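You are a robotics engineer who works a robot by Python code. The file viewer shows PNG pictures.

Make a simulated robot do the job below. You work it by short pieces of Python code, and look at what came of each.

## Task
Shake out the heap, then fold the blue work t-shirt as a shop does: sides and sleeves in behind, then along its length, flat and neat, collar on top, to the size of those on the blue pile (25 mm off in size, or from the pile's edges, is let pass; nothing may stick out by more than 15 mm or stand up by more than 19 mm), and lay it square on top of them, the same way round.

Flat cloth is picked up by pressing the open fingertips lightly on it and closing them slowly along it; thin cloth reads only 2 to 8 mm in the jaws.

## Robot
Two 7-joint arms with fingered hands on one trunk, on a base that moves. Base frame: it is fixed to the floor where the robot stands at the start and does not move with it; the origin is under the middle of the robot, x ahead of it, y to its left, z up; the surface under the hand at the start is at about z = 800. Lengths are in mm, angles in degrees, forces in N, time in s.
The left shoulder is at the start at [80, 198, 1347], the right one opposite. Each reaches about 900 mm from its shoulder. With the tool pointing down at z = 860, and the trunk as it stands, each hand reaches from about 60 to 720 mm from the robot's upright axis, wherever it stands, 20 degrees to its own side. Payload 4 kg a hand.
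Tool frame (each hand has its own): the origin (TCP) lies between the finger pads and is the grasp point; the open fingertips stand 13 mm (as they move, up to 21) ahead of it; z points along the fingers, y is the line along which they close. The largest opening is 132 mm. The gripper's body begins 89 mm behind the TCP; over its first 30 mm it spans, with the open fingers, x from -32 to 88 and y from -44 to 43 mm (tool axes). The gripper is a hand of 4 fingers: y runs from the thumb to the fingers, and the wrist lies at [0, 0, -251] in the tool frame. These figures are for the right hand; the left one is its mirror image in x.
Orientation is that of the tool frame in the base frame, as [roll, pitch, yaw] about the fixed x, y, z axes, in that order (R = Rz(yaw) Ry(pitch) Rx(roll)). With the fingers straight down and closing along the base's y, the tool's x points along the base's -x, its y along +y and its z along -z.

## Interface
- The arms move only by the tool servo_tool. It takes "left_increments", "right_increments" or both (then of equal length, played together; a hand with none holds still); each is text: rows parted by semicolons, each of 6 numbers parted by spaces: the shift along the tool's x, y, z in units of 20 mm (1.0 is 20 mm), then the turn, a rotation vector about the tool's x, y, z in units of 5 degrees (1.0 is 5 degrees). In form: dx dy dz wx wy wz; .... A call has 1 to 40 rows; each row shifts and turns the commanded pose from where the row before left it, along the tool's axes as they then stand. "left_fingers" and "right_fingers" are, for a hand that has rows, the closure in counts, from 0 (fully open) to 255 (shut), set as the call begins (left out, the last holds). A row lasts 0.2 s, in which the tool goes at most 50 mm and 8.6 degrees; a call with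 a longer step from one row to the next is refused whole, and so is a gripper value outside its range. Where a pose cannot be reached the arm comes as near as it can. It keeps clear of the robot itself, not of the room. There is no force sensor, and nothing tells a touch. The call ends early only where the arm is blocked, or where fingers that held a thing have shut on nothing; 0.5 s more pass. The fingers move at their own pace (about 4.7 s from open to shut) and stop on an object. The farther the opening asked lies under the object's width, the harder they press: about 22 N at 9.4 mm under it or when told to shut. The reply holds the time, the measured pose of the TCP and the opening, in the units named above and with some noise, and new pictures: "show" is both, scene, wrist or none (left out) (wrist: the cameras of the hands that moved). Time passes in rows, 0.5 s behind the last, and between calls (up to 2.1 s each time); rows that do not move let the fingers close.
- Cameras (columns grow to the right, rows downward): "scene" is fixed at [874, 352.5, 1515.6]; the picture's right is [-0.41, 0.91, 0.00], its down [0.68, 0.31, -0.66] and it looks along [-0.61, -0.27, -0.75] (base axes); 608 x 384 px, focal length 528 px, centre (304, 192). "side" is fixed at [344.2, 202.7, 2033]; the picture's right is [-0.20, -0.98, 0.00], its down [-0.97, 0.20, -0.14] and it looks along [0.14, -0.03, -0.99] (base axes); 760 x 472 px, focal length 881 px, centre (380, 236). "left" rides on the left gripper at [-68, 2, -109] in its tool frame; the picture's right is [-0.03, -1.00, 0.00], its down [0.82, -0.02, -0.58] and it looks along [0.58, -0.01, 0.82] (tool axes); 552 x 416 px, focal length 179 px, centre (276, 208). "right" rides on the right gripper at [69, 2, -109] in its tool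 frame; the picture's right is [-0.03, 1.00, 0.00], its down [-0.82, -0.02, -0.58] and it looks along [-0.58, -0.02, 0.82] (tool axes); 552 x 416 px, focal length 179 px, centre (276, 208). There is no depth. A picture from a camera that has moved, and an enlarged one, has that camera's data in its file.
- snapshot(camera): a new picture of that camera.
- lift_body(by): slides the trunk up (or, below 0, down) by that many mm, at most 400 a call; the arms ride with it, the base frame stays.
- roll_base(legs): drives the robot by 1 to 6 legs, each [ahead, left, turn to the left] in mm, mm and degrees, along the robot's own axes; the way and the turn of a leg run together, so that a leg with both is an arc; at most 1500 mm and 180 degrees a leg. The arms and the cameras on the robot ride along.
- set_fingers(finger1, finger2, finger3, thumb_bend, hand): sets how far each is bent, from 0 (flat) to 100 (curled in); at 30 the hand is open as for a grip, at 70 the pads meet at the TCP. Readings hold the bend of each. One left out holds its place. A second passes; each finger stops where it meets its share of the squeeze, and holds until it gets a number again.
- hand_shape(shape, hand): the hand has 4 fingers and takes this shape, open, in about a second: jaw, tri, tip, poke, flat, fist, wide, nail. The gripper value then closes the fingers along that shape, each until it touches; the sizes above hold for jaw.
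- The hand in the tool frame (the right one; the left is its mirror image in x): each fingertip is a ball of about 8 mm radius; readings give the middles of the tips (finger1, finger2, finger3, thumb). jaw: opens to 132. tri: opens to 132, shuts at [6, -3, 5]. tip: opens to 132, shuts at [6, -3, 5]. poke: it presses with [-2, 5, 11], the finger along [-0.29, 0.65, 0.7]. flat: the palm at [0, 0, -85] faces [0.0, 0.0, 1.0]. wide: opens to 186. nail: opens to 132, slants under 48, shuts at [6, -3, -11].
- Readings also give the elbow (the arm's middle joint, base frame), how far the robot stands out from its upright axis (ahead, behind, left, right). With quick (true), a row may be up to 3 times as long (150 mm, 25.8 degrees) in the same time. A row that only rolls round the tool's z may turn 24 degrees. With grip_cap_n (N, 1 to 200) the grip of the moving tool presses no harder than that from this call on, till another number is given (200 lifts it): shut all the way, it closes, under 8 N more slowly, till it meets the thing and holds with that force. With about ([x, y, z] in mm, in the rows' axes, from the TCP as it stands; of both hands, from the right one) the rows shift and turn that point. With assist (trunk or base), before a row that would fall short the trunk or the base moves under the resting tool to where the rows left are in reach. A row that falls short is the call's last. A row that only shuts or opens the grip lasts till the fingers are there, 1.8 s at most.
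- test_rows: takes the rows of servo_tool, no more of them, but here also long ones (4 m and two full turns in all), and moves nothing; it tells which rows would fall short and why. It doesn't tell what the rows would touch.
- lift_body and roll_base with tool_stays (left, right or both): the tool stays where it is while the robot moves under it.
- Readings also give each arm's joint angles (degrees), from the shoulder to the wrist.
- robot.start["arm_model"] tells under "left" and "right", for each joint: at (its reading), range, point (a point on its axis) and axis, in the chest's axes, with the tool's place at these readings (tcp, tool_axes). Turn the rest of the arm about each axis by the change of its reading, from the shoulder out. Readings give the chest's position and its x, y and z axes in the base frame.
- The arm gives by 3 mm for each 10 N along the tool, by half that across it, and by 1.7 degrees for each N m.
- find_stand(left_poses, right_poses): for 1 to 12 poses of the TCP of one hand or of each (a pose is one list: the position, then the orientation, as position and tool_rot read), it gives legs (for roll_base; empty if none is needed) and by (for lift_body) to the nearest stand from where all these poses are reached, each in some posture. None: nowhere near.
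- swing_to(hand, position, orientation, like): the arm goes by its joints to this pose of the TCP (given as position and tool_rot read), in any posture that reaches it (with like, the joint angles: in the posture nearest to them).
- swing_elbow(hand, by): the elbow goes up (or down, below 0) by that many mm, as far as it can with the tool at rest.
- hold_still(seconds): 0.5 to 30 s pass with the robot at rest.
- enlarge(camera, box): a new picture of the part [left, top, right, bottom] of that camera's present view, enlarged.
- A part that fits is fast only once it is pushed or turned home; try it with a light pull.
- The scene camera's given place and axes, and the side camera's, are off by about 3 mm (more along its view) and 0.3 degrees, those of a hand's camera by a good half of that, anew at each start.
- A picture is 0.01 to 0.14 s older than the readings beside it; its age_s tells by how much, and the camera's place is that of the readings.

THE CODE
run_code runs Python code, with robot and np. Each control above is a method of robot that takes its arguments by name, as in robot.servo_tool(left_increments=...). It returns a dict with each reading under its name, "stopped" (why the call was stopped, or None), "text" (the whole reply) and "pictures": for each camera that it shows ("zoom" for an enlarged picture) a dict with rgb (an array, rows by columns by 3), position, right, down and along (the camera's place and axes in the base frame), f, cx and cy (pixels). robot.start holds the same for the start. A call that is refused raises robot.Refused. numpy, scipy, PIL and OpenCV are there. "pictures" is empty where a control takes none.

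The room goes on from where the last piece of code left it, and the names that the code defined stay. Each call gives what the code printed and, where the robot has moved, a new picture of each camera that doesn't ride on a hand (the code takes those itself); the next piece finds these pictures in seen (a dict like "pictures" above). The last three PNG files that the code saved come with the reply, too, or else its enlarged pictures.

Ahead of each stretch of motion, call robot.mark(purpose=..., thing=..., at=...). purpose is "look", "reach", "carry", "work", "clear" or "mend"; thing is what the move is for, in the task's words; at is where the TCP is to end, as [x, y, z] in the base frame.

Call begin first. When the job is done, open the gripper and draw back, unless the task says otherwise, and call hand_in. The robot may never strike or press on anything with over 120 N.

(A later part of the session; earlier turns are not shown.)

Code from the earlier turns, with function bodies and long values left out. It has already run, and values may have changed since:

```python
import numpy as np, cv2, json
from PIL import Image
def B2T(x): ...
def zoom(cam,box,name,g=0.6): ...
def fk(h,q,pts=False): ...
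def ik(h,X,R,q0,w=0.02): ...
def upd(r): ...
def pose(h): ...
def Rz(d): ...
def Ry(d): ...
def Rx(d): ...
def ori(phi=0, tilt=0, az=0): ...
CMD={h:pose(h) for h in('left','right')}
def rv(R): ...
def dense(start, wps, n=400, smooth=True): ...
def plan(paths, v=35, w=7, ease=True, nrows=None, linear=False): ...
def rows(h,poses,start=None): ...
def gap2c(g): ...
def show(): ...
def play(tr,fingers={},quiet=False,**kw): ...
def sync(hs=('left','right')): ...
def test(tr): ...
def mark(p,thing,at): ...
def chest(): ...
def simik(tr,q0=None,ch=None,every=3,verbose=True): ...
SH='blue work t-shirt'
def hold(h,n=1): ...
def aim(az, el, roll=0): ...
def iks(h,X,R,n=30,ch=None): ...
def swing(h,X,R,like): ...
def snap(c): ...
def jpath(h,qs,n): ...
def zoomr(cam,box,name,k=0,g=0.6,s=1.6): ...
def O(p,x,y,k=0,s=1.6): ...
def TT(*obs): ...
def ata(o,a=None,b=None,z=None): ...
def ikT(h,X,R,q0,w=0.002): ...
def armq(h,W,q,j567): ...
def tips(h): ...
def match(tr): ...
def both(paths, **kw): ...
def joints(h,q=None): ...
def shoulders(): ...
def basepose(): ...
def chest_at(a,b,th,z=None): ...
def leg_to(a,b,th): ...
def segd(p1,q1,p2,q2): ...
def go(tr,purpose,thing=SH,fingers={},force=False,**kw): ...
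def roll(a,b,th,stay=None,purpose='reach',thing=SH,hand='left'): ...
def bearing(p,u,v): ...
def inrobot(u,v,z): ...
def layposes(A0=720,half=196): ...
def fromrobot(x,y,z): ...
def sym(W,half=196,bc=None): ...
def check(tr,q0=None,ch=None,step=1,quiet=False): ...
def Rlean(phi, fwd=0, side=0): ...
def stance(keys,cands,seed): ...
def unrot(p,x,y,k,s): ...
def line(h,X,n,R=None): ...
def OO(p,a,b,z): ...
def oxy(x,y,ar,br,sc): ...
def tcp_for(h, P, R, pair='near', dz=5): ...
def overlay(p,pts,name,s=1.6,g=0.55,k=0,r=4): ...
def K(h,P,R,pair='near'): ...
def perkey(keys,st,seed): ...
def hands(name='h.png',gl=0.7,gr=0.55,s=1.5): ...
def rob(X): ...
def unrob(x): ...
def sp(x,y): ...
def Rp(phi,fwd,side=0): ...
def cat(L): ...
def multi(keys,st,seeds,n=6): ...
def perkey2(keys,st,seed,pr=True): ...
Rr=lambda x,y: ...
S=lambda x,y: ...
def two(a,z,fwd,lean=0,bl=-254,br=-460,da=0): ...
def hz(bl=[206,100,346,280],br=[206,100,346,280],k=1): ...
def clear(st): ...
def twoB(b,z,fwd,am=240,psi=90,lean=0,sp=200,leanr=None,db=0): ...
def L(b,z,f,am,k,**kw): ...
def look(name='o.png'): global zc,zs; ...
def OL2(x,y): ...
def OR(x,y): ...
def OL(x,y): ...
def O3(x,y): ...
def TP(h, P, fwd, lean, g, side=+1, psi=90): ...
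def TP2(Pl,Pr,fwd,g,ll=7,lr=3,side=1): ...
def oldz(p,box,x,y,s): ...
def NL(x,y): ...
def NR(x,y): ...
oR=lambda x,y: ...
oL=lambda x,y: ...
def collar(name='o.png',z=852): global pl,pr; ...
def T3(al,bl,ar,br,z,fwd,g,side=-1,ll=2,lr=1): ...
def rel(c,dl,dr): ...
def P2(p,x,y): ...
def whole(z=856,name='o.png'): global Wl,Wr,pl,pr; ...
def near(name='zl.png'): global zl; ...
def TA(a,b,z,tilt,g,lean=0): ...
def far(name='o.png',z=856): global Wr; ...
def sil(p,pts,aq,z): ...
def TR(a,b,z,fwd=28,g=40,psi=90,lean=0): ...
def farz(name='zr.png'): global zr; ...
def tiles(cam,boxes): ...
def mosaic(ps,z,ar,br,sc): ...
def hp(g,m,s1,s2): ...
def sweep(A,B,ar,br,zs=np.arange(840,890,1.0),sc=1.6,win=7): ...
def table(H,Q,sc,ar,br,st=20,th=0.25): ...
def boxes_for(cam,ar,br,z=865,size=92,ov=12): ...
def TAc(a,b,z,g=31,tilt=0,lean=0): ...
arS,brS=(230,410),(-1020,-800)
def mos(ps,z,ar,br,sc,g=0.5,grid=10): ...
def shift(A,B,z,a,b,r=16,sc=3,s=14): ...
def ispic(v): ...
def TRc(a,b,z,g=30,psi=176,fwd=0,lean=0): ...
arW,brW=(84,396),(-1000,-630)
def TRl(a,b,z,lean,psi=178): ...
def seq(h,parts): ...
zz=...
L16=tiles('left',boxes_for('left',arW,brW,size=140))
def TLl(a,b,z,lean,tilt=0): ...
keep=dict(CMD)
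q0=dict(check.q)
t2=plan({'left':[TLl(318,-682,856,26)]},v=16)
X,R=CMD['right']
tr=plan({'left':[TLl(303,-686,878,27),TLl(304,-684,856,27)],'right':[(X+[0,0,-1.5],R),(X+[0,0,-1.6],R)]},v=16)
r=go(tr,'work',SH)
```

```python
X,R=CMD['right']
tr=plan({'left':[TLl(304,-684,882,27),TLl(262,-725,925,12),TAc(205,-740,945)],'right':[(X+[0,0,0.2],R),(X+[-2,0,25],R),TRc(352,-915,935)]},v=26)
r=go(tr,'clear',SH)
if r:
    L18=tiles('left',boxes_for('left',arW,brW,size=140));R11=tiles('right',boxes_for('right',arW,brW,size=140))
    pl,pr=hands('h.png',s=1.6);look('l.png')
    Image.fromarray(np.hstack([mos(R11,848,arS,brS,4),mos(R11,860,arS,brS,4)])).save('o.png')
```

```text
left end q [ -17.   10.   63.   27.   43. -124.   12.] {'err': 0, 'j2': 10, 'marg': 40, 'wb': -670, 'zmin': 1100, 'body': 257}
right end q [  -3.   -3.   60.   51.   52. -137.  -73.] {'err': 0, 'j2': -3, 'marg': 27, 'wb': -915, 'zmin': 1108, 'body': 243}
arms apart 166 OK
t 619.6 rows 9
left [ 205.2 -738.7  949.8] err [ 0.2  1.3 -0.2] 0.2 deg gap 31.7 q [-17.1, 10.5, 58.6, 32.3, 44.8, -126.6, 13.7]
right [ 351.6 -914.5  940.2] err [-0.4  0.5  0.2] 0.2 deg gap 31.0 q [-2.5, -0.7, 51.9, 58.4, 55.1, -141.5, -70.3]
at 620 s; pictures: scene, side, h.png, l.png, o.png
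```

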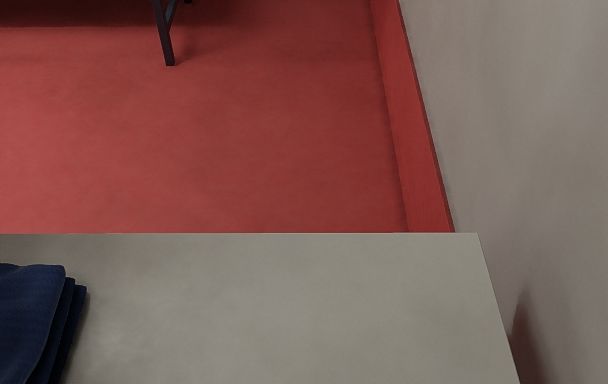

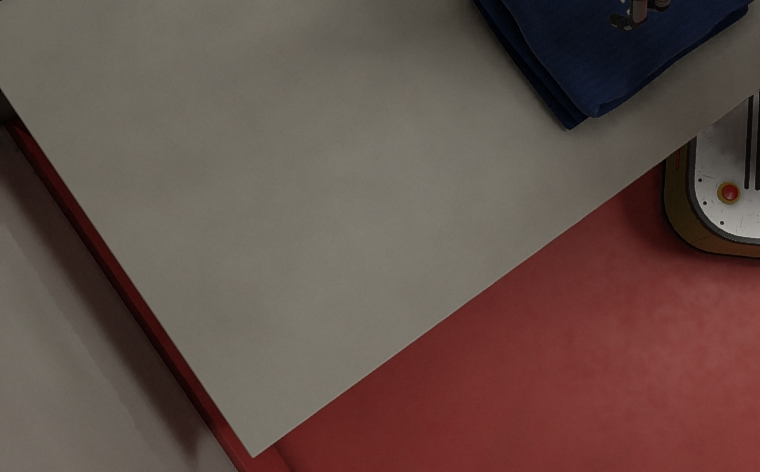

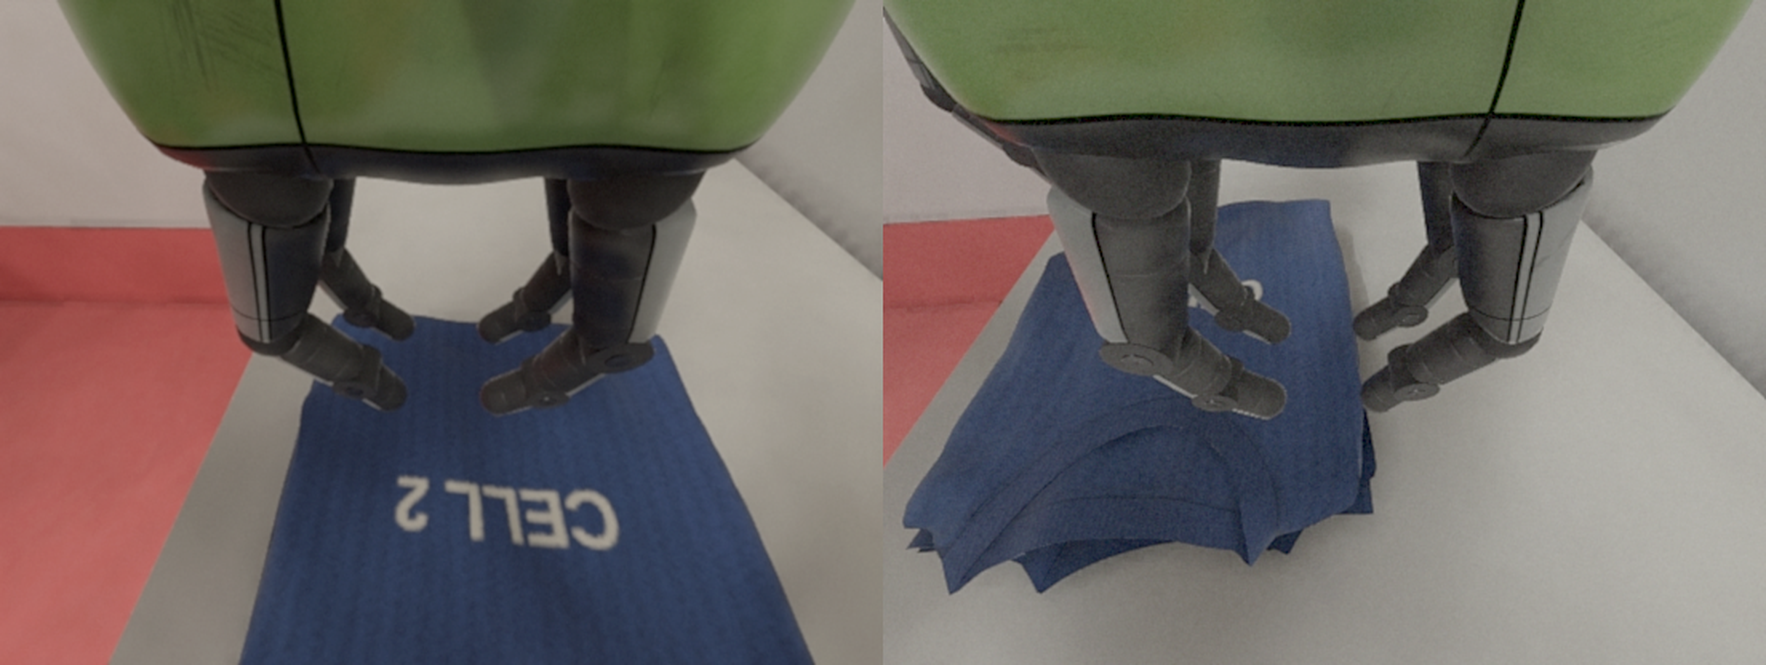

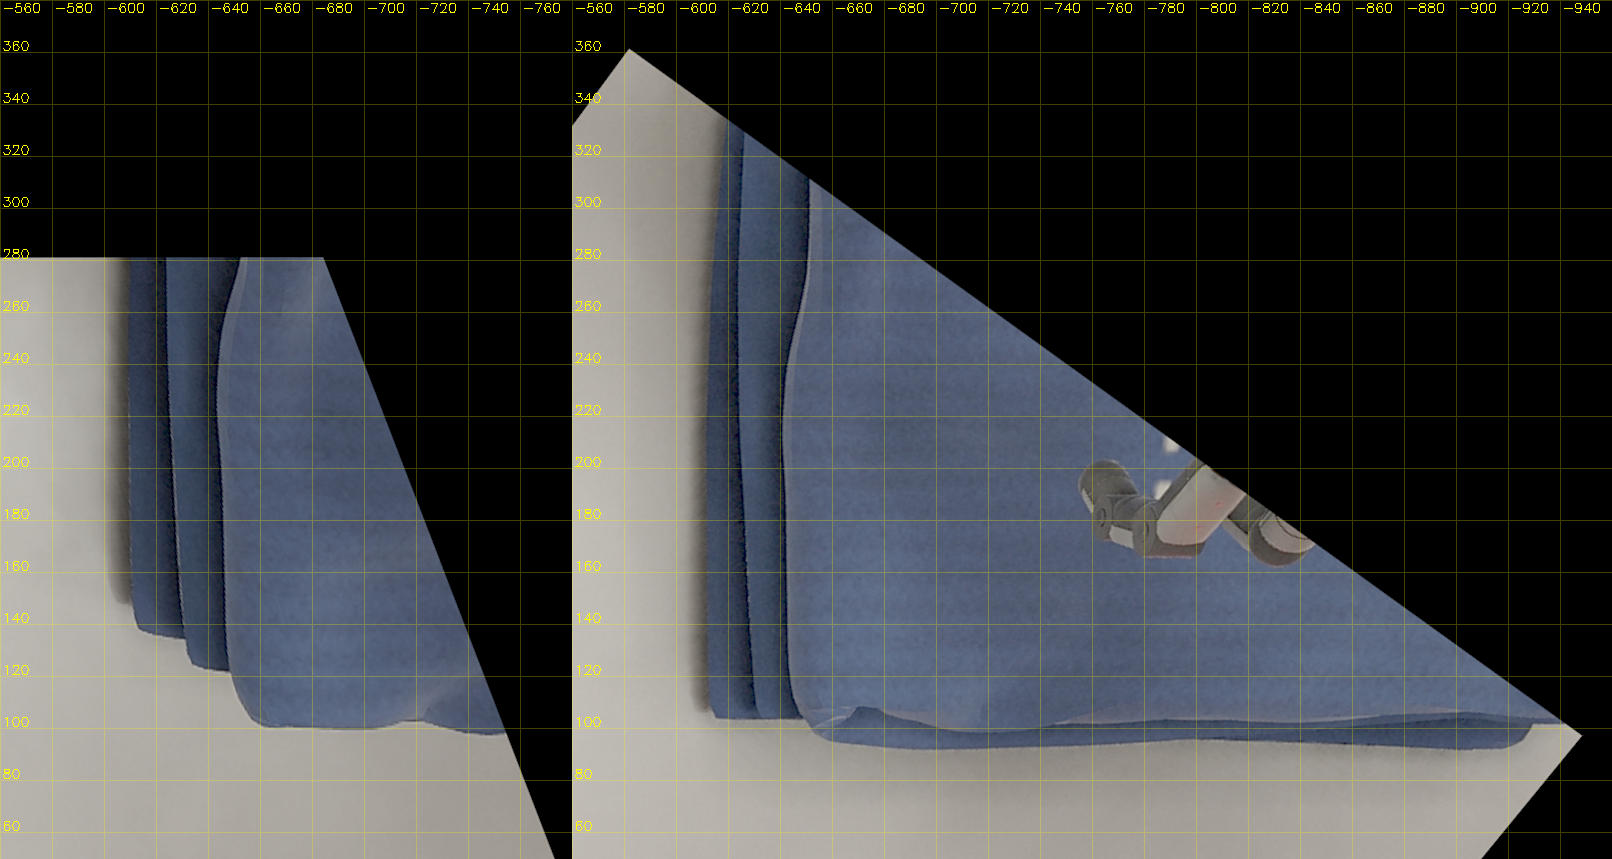

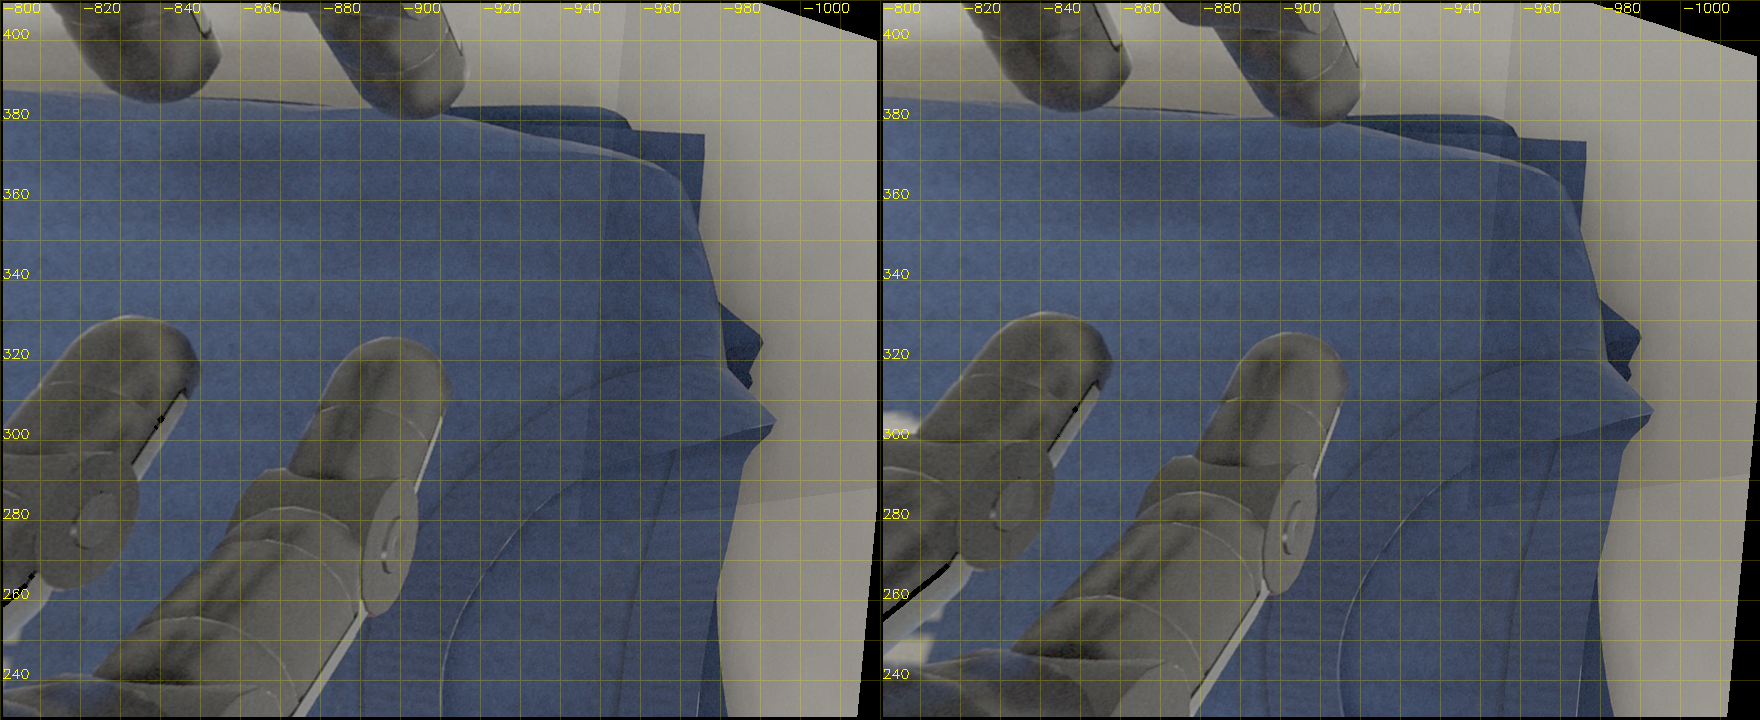

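```python
tr=plan({'left':[TAc(165,-795,962),TAc(128,-855,985)],'right':[TRc(348,-950,958),TRc(338,-985,980)]},v=12)
r=go(tr,'clear',SH,fingers={'left':0,'right':0})
if r:
    L19=tiles('left',boxes_for('left',arW,brW,size=120));R12=tiles('right',boxes_for('right',arW,brW,size=120))
    pl,pr=hands('h.png',s=1.6)
    HL,QL,sc=sweep(L18,L19,arW,brW,zs=zz,win=6);HR,QR,sc=sweep(R11,R12,arW,brW,zs=zz,win=6)
    Hm=np.where(QL>QR,HL,HR);Qm=np.maximum(QL,QR);table(Hm,Qm,sc,arW,brW,14,0.36)
    Image.fromarray(np.hstack([mos(L19,856,(70,410),(-1020,-600),2.1,0.6,20),mos(R12,856,(70,410),(-1020,-600),2.1,0.5,20)])).save('o.png')
```

```text
left end q [ -26.  -28.   90.   47.   54. -141.   32.] {'err': 0, 'j2': -28, 'marg': 23, 'wb': -743, 'zmin': 1172, 'body': 238}
right end q [   2.  -19.   72.   63.   66. -155.  -64.] {'err': 0, 'j2': -19, 'marg': 9, 'wb': -917, 'zmin': 1124, 'body': 217}
arms apart 229 OK
t 623.0 rows 15
left [ 127.8 -854.   989.4] err [-0.2  1.  -0.6] 0.1 deg gap 131.0 q [-25.9, -26.5, 86.8, 50.7, 57.2, -144.3, 34.8]
right [ 337.5 -985.3  984.9] err [-0.5 -0.3 -0.1] 0.2 deg gap 131.8 q [2.5, -19.7, 72.7, 62.5, 66.6, -155.6, -63.8]
     -640 -654 -668 -682 -696 -710 -724 -738 -752 -766 -780 -794 -808 -822 -836 -850 -864 -878 -892 -906 -920 -934 -948 -962 -976 -990
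 386    .    .    .    .    .  843  848  853  856    .    .    .    .    .    .  844    .    .    .    .    .    .    .    .    .    .
 372  842  846  851  859  864  871  880  886  891  882  873  876  866  872  864  870  866  869  866  866  861  862  862  859    .    .
 358    .  860  857  863  869  869  871  877  872  872  873  874  873  869  868  865  864  864  865  861  861  861  859  860  860    .
 344    .    .  867  875  860  867  866  868  872  872  870  871  868  866  865  862  861  862  862  863  861  861  858  858  860    .
 330    .    .    .  866  874    .  865  870  873  866  866  867  861  863  856  856  860  861  861  863  862  861  859  859  855    .
 316    .    .  866  867  870  874  868  873  877  868  867  866  863  863  855  855  859  860    .    .  861  861  861  860  857    .
 302    .  861  866    .    .  867  869  873  865  864  864  866    .    .  855  855  860  860    .    .  859  861  863  860  857  850
 288    .  861  863  863  862  863  859  862  862  859  856    .    .    .  855  856  859    .    .    .  857  861  861  858  855    .
 274    .  861  859  855  857  856  861  859  860  855  855    .    .    .    .  864    .    .    .  855  857  859  859  859  855    .
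 260    .  859  855  854  854    .    .  856  855  855  855    .    .  864  862  860    .    .    .  854  856  856  857  856  854    .
 246    .    .  853  852  853    .    .  856  855  855  855    .  862  862  861  858    .    .  854  853  855  851  853  853  851    .
 232    .  853  853  853  855  856  857  857  856  857  858    .  862  861  858  854    .  850  853  854  854  850  852  852  851    .
 218    .  856  855    .  858  859  859  890  889  889  863  863  861  858  855  853    .  853  854  854  855  853  855  855  856    .
 204    .  858  859  864  866  866    .    .  866  865  863  860  857  856  854  854    .    .  856  854  855  857  855  858    .    .
 190    .    .  865  867  868  868  868  866  864  860  859    .  855  855  855  856    .    .  856  856  855    .    .    .  860    .
 176    .    .    .  867  866  866  866  862  858  857  856  855  855  855  855  855    .    .  858    .    .    .    .  856  856    .
 162    .    .    .  863  863    .    .  860  857  857  857  857  856  855  856  856    .    .    .    .    .    .    .  854  854    .
 148    .    .    .  865    .    .    .  864  861  859  861  860  859  858  859  860    .    .    .    .    .    .  857  856  854    .
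 134    .    .  868  870    .    .    .  863  861  862  864  863  863  863  863  862    .    .    .    .    .  864  862  856    .    .
 120    .    .  869    .    .    .  861  861  862  865  866  865  864  863  861  860    .    .    .    .  861  865  864  855    .    .
 106    .    .    .    .    .    .  859  862  844    .    .    .    .    .    .    .    .    .    .    .    .    .    .    .    .    .
  92    .    .    .    .    .    .    .    .    .    .    .    .    .    .    .    .    .    .    .    .    .    .    .    .    .    .
at 623 s; pictures: scene, side, h.png, o.png
```

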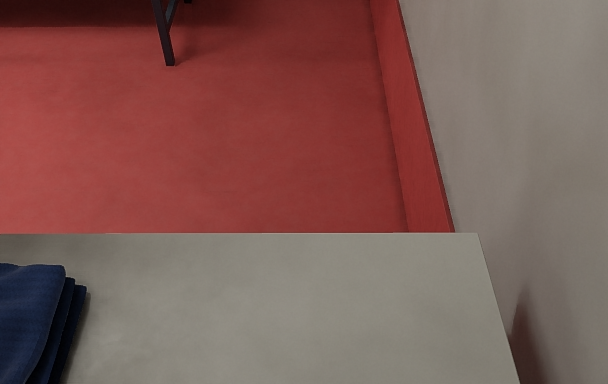

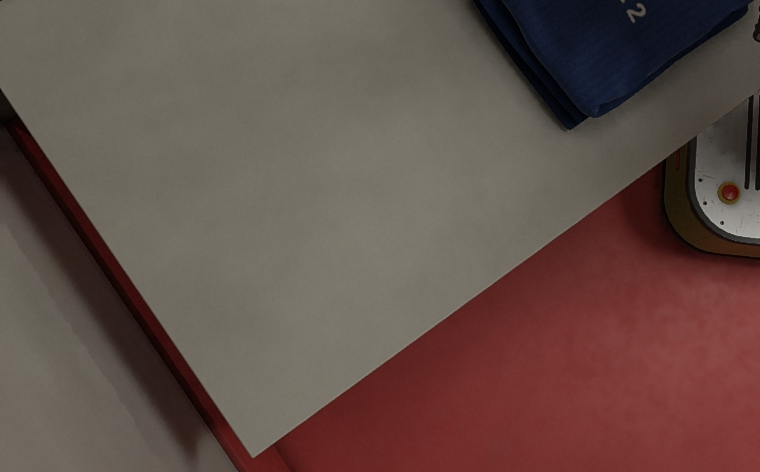

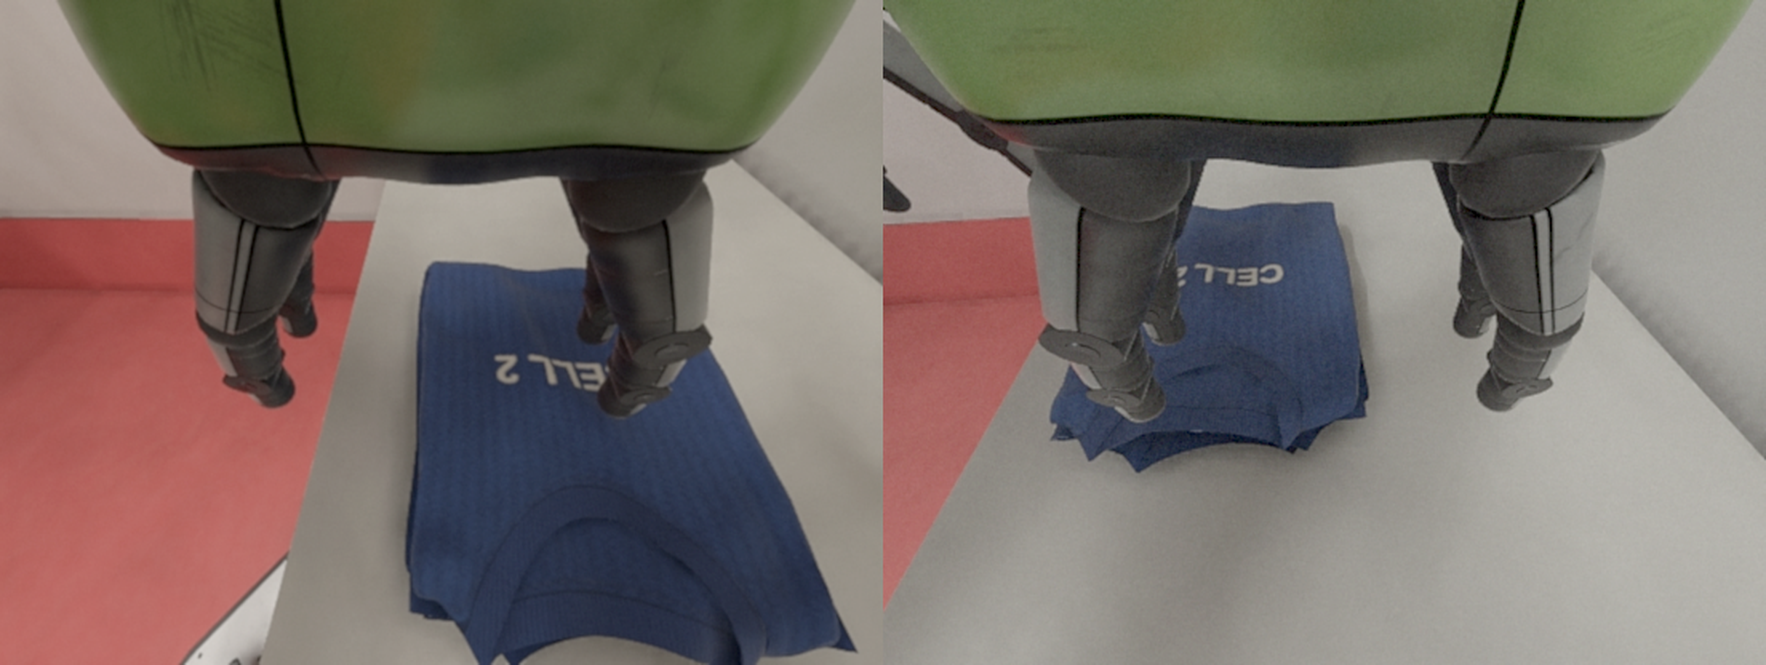

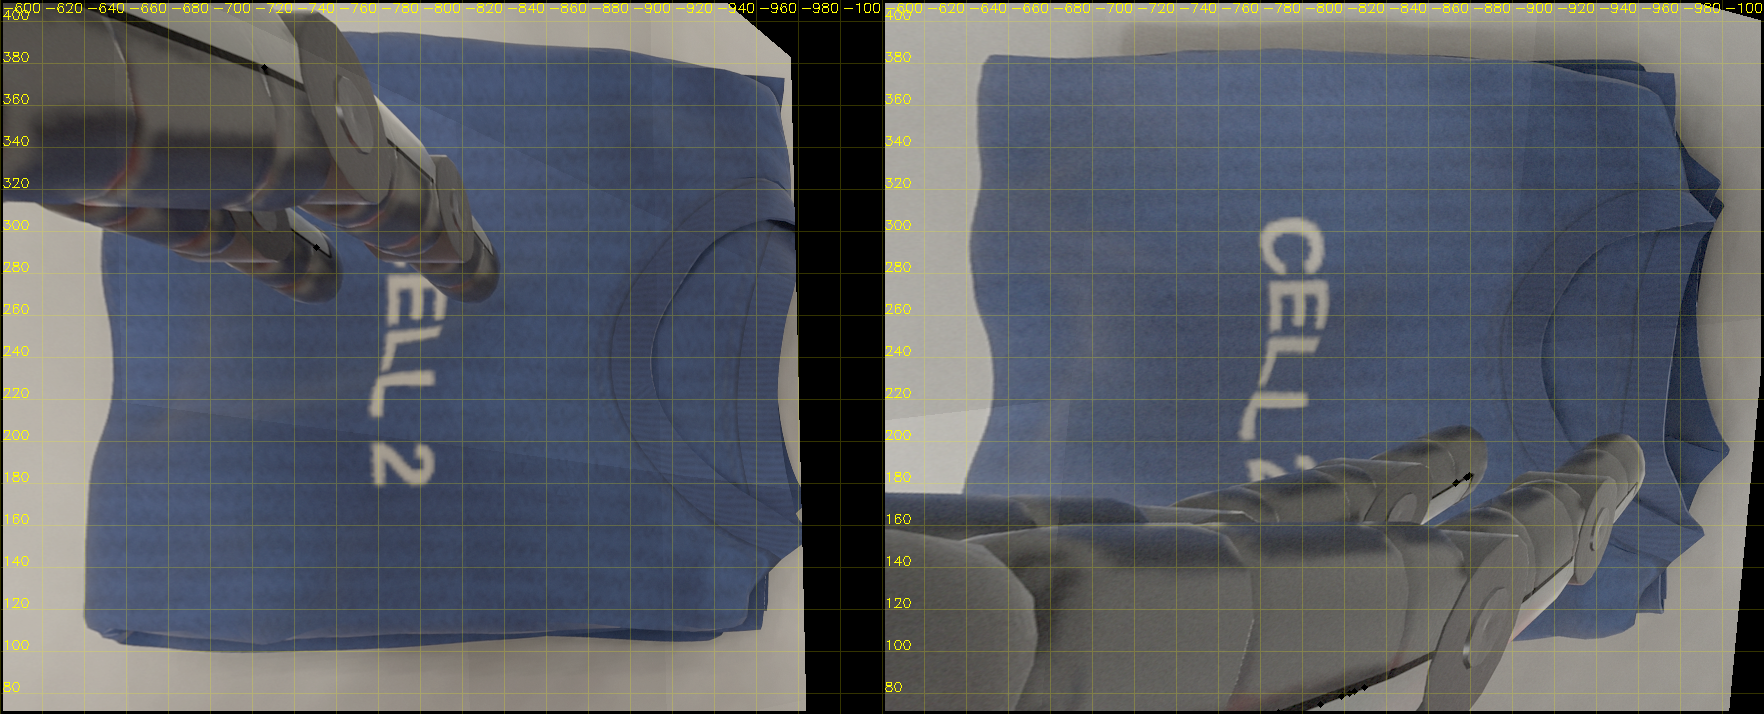

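```python
aF,bF=(230,396),(-880,-640)
for nm,A,B in(('L18-L19',L18,L19),('L18-R11',L18,R11),('L19-R12',L19,R12),('L18-R12',L18,R12)):
    H,Q,sc=sweep(A,B,aF,bF,zs=zz,win=7);print(nm);table(H,Q,sc,aF,bF,14,0.3)
print('median',np.median(Hm[(Qm>0.4)]))
```

```text
L18-L19
     -650 -664 -678 -692 -706 -720 -734 -748 -762 -776 -790 -804 -818 -832 -846 -860 -874
 386    .    .    .    .    .    .    .    .    .    .    .    .    .    .  844    .    .
 372    .    .    .    .    .    .    .    .    .    .  868  866  865  864  864    .    .
 358    .    .    .    .    .    .    .    .    .    .  883  863  861  860  860    .    .
 344    .    .    .    .    .    .    .    .    .    .    .  860  858  857  856    .    .
 330    .    .    .    .    .    .    .    .    .    .    .    .  857  856  856    .    .
 316    .    .    .    .    .    .    .    .    .    .    .    .    .  855  855    .    .
 302    .    .    .    .    .    .    .    .    .    .    .    .    .  855  855    .    .
 288    .  862  861    .    .    .    .    .    .  856    .    .    .    .  856    .    .
 274    .  859  856    .    .    .    .    .  855  855    .    .    .    .  860    .    .
 260    .    .  854  853    .    .  856  855  855  855    .    .    .  862  861    .    .
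 246    .    .  853  853  855    .  855  855  855  855    .  861  862  862  859    .    .
 232    .  851  852  853  855  891  856  856  856  856  860  862  862  861  857    .    .
L18-R11
     -650 -664 -678 -692 -706 -720 -734 -748 -762 -776 -790 -804 -818 -832 -846 -860 -874
 386    .    .    .    .    .    .    .    .    .    .    .    .    .    .    .    .    .
 372    .    .    .  871    .  870  870    .  870  870  869    .    .    .    .    .    .
 358    .    .    .    .  868    .    .    .  871    .    .    .    .    .    .    .    .
 344    .    .    .    .    .    .    .  851  849  883    .  864    .    .    .    .    .
 330    .    .    .    .    .    .  851  851  884  883    .  864    .  876    .    .    .
 316    .    .    .    .    .    .    .  851  886  845  842  879  863    .    .    .    .
 302    .    .    .    .    .    .    .    .    .    .    .    .    .    .    .    .    .
 288    .    .    .    .    .    .    .    .    .    .    .    .    .    .    .    .    .
 274    .    .    .    .    .    .  842    .    .    .    .    .    .    .    .    .    .
 260    .    .    .    .    .    .    .    .    .    .    .    .    .    .    .    .    .
 246    .    .    .    .    .    .    .    .    .    .    .    .    .    .    .    .    .
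 232    .    .    .    .    .    .    .    .    .    .    .    .    .    .    .    .    .
L19-R12
     -650 -664 -678 -692 -706 -720 -734 -748 -762 -776 -790 -804 -818 -832 -846 -860 -874
 386    .    .    .    .    .    .    .    .    .    .    .    .    .    .    .    .    .
 372    .    .    .    .    .    .    .    .    .    .  871  869  868  867  867  866  867
 358    .    .    .    .    .    .    .    .    .    .  870  868    .    .    .  846  847
 344    .    .    .    .    .    .    .    .    .    .    .  864    .    .  844  859  860
 330    .    .    .    .    .    .    .    .    .    .    .    .  859  859  858  843  887
 316    .    .    .    .    .    .    .    .    .    .    .    .    .  858  858  857  886
 302    .    .    .    .    .    .    .    .    .    .    .    .    .  858  858  857  858
 288    .    .    .    .    .    .    .    .    .    .    .    .    .    .    .    .  886
 274    .    .    .    .  860  861  861    .    .    .    .    .    .    .    .    .  887
 260    .    .  861  857    .  860  861  859  844    .    .    .    .    .    .    .    .
 246    .  862  857  857    .  860  860    .  844  887    .    .    .    .    .    .    .
 232  843  860  857  857  859  860  861  860  860  887    .    .  853  881    .    .    .
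L18-R12
     -650 -664 -678 -692 -706 -720 -734 -748 -762 -776 -790 -804 -818 -832 -846 -860 -874
 386    .    .    .    .    .    .    .    .    .    .    .    .    .    .    .    .    .
 372    .    .    .  871  871  870  871    .  870  870  869  868    .  845  844    .    .
 358    .    .    .    .  868    .    .    .  868    .    .    .    .    .    .    .    .
 344    .    .    .    .    .    .  866  866  867  887    .    .    .    .    .    .    .
 330    .    .    .    .    .    .  868    .  885    .    .  843    .  862  879    .    .
 316    .    .    .    .    .    .    .  868    .    .    .  864  863  878  878    .    .
 302    .    .    .    .    .    .    .  889    .    .  866  882  859    .    .    .    .
 288    .    .    .    .    .    .    .    .    .    .    .    .  862    .  881    .    .
 274    .    .    .    .    .    .    .  881    .    .    .    .  862    .    .    .    .
 260    .    .    .    .    .    .    .    .    .    .    .    .    .    .    .    .    .
 246    .    .    .    .    .    .    .    .    .    .    .    .    .    .    .    .    .
 232    .    .    .    .  880    .  858    .    .    .  842  844  868    .    .    .    .
median 860.0
at 623 s; pictures: none, as the robot has not moved
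```

```python
mark('clear',SH,CMD['left'][0]+[0,0,110])
r=upd(robot.lift_body(by=110));sync();print(r['stopped']);show()
pl,pr=hands('h.png',s=1.6)
L20=tiles('left',boxes_for('left',(70,410),(-1020,-600),size=100));R13=tiles('right',boxes_for('right',(70,410),(-1020,-600),size=100))
Image.fromarray(np.hstack([mos(L20,856,(70,410),(-1020,-600),2.1,0.6,20),mos(R13,856,(70,410),(-1020,-600),2.1,0.5,20)])).save('o.png')
look('l.png')
```

```text
None
left [ 128.3 -853.4 1051.4] err [0. 0. 0.] 0.0 deg gap 131.0 q [-25.8, -26.5, 87.5, 50.0, 57.3, -144.4, 34.8]
right [ 337.1 -985.1 1047.3] err [0. 0. 0.] 0.0 deg gap 131.8 q [2.4, -20.0, 73.6, 62.1, 67.0, -156.0, -63.3]
at 624 s; pictures: scene, side, h.png, o.png, l.png
```

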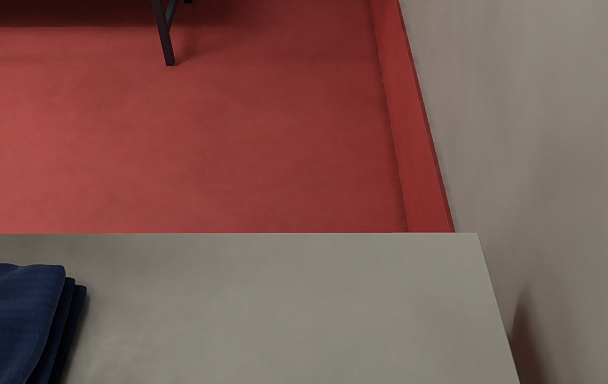

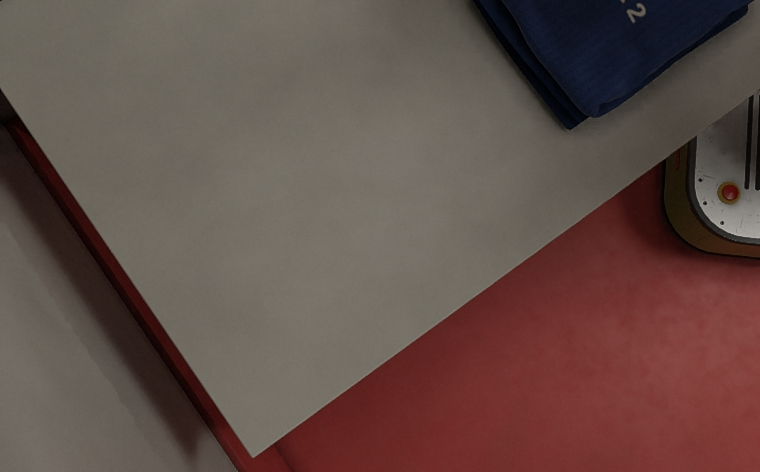

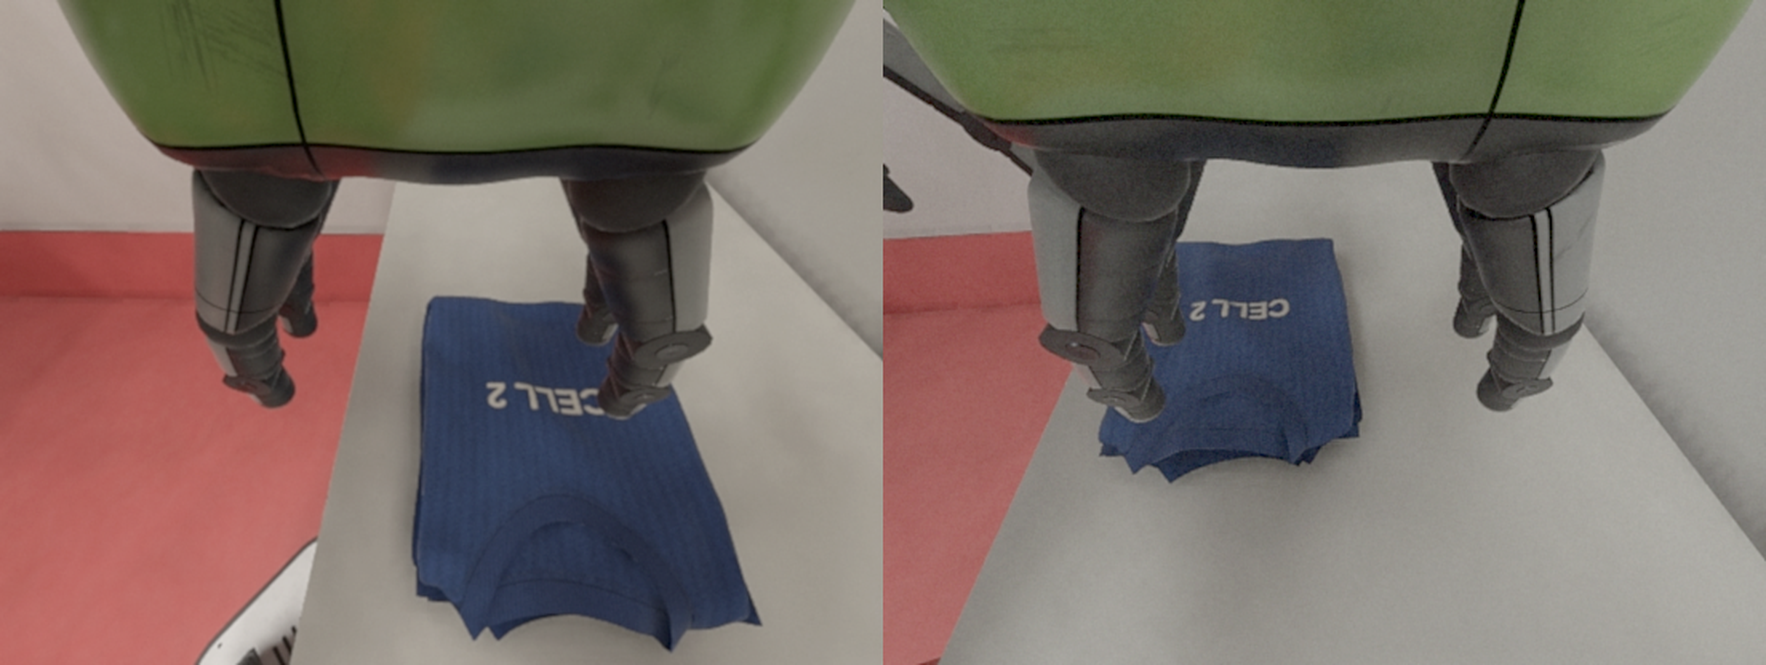

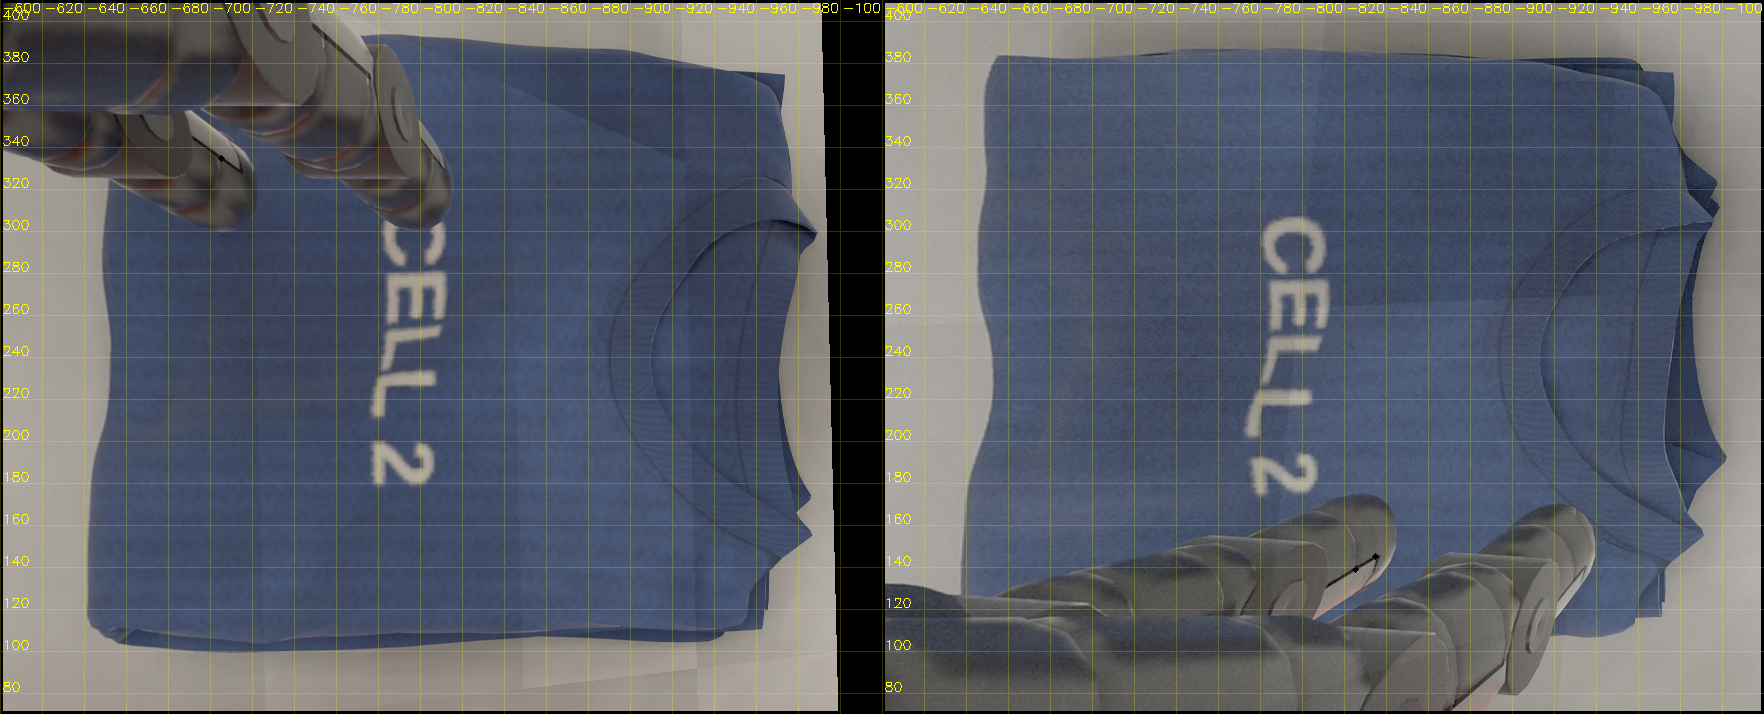

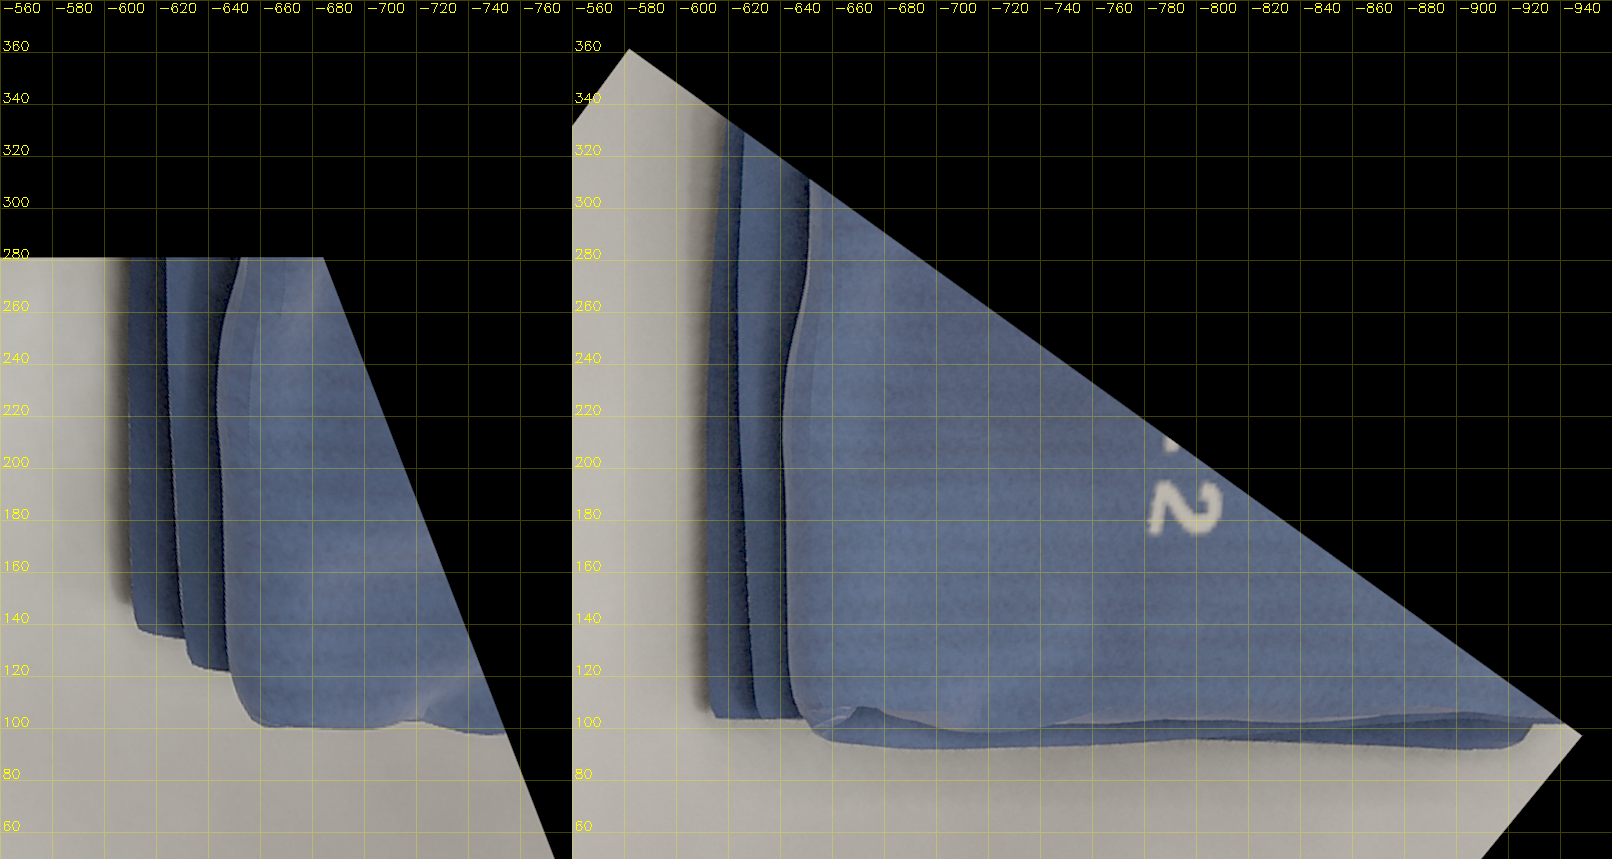

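Request:
hand_in()

```text
Handed in.
```

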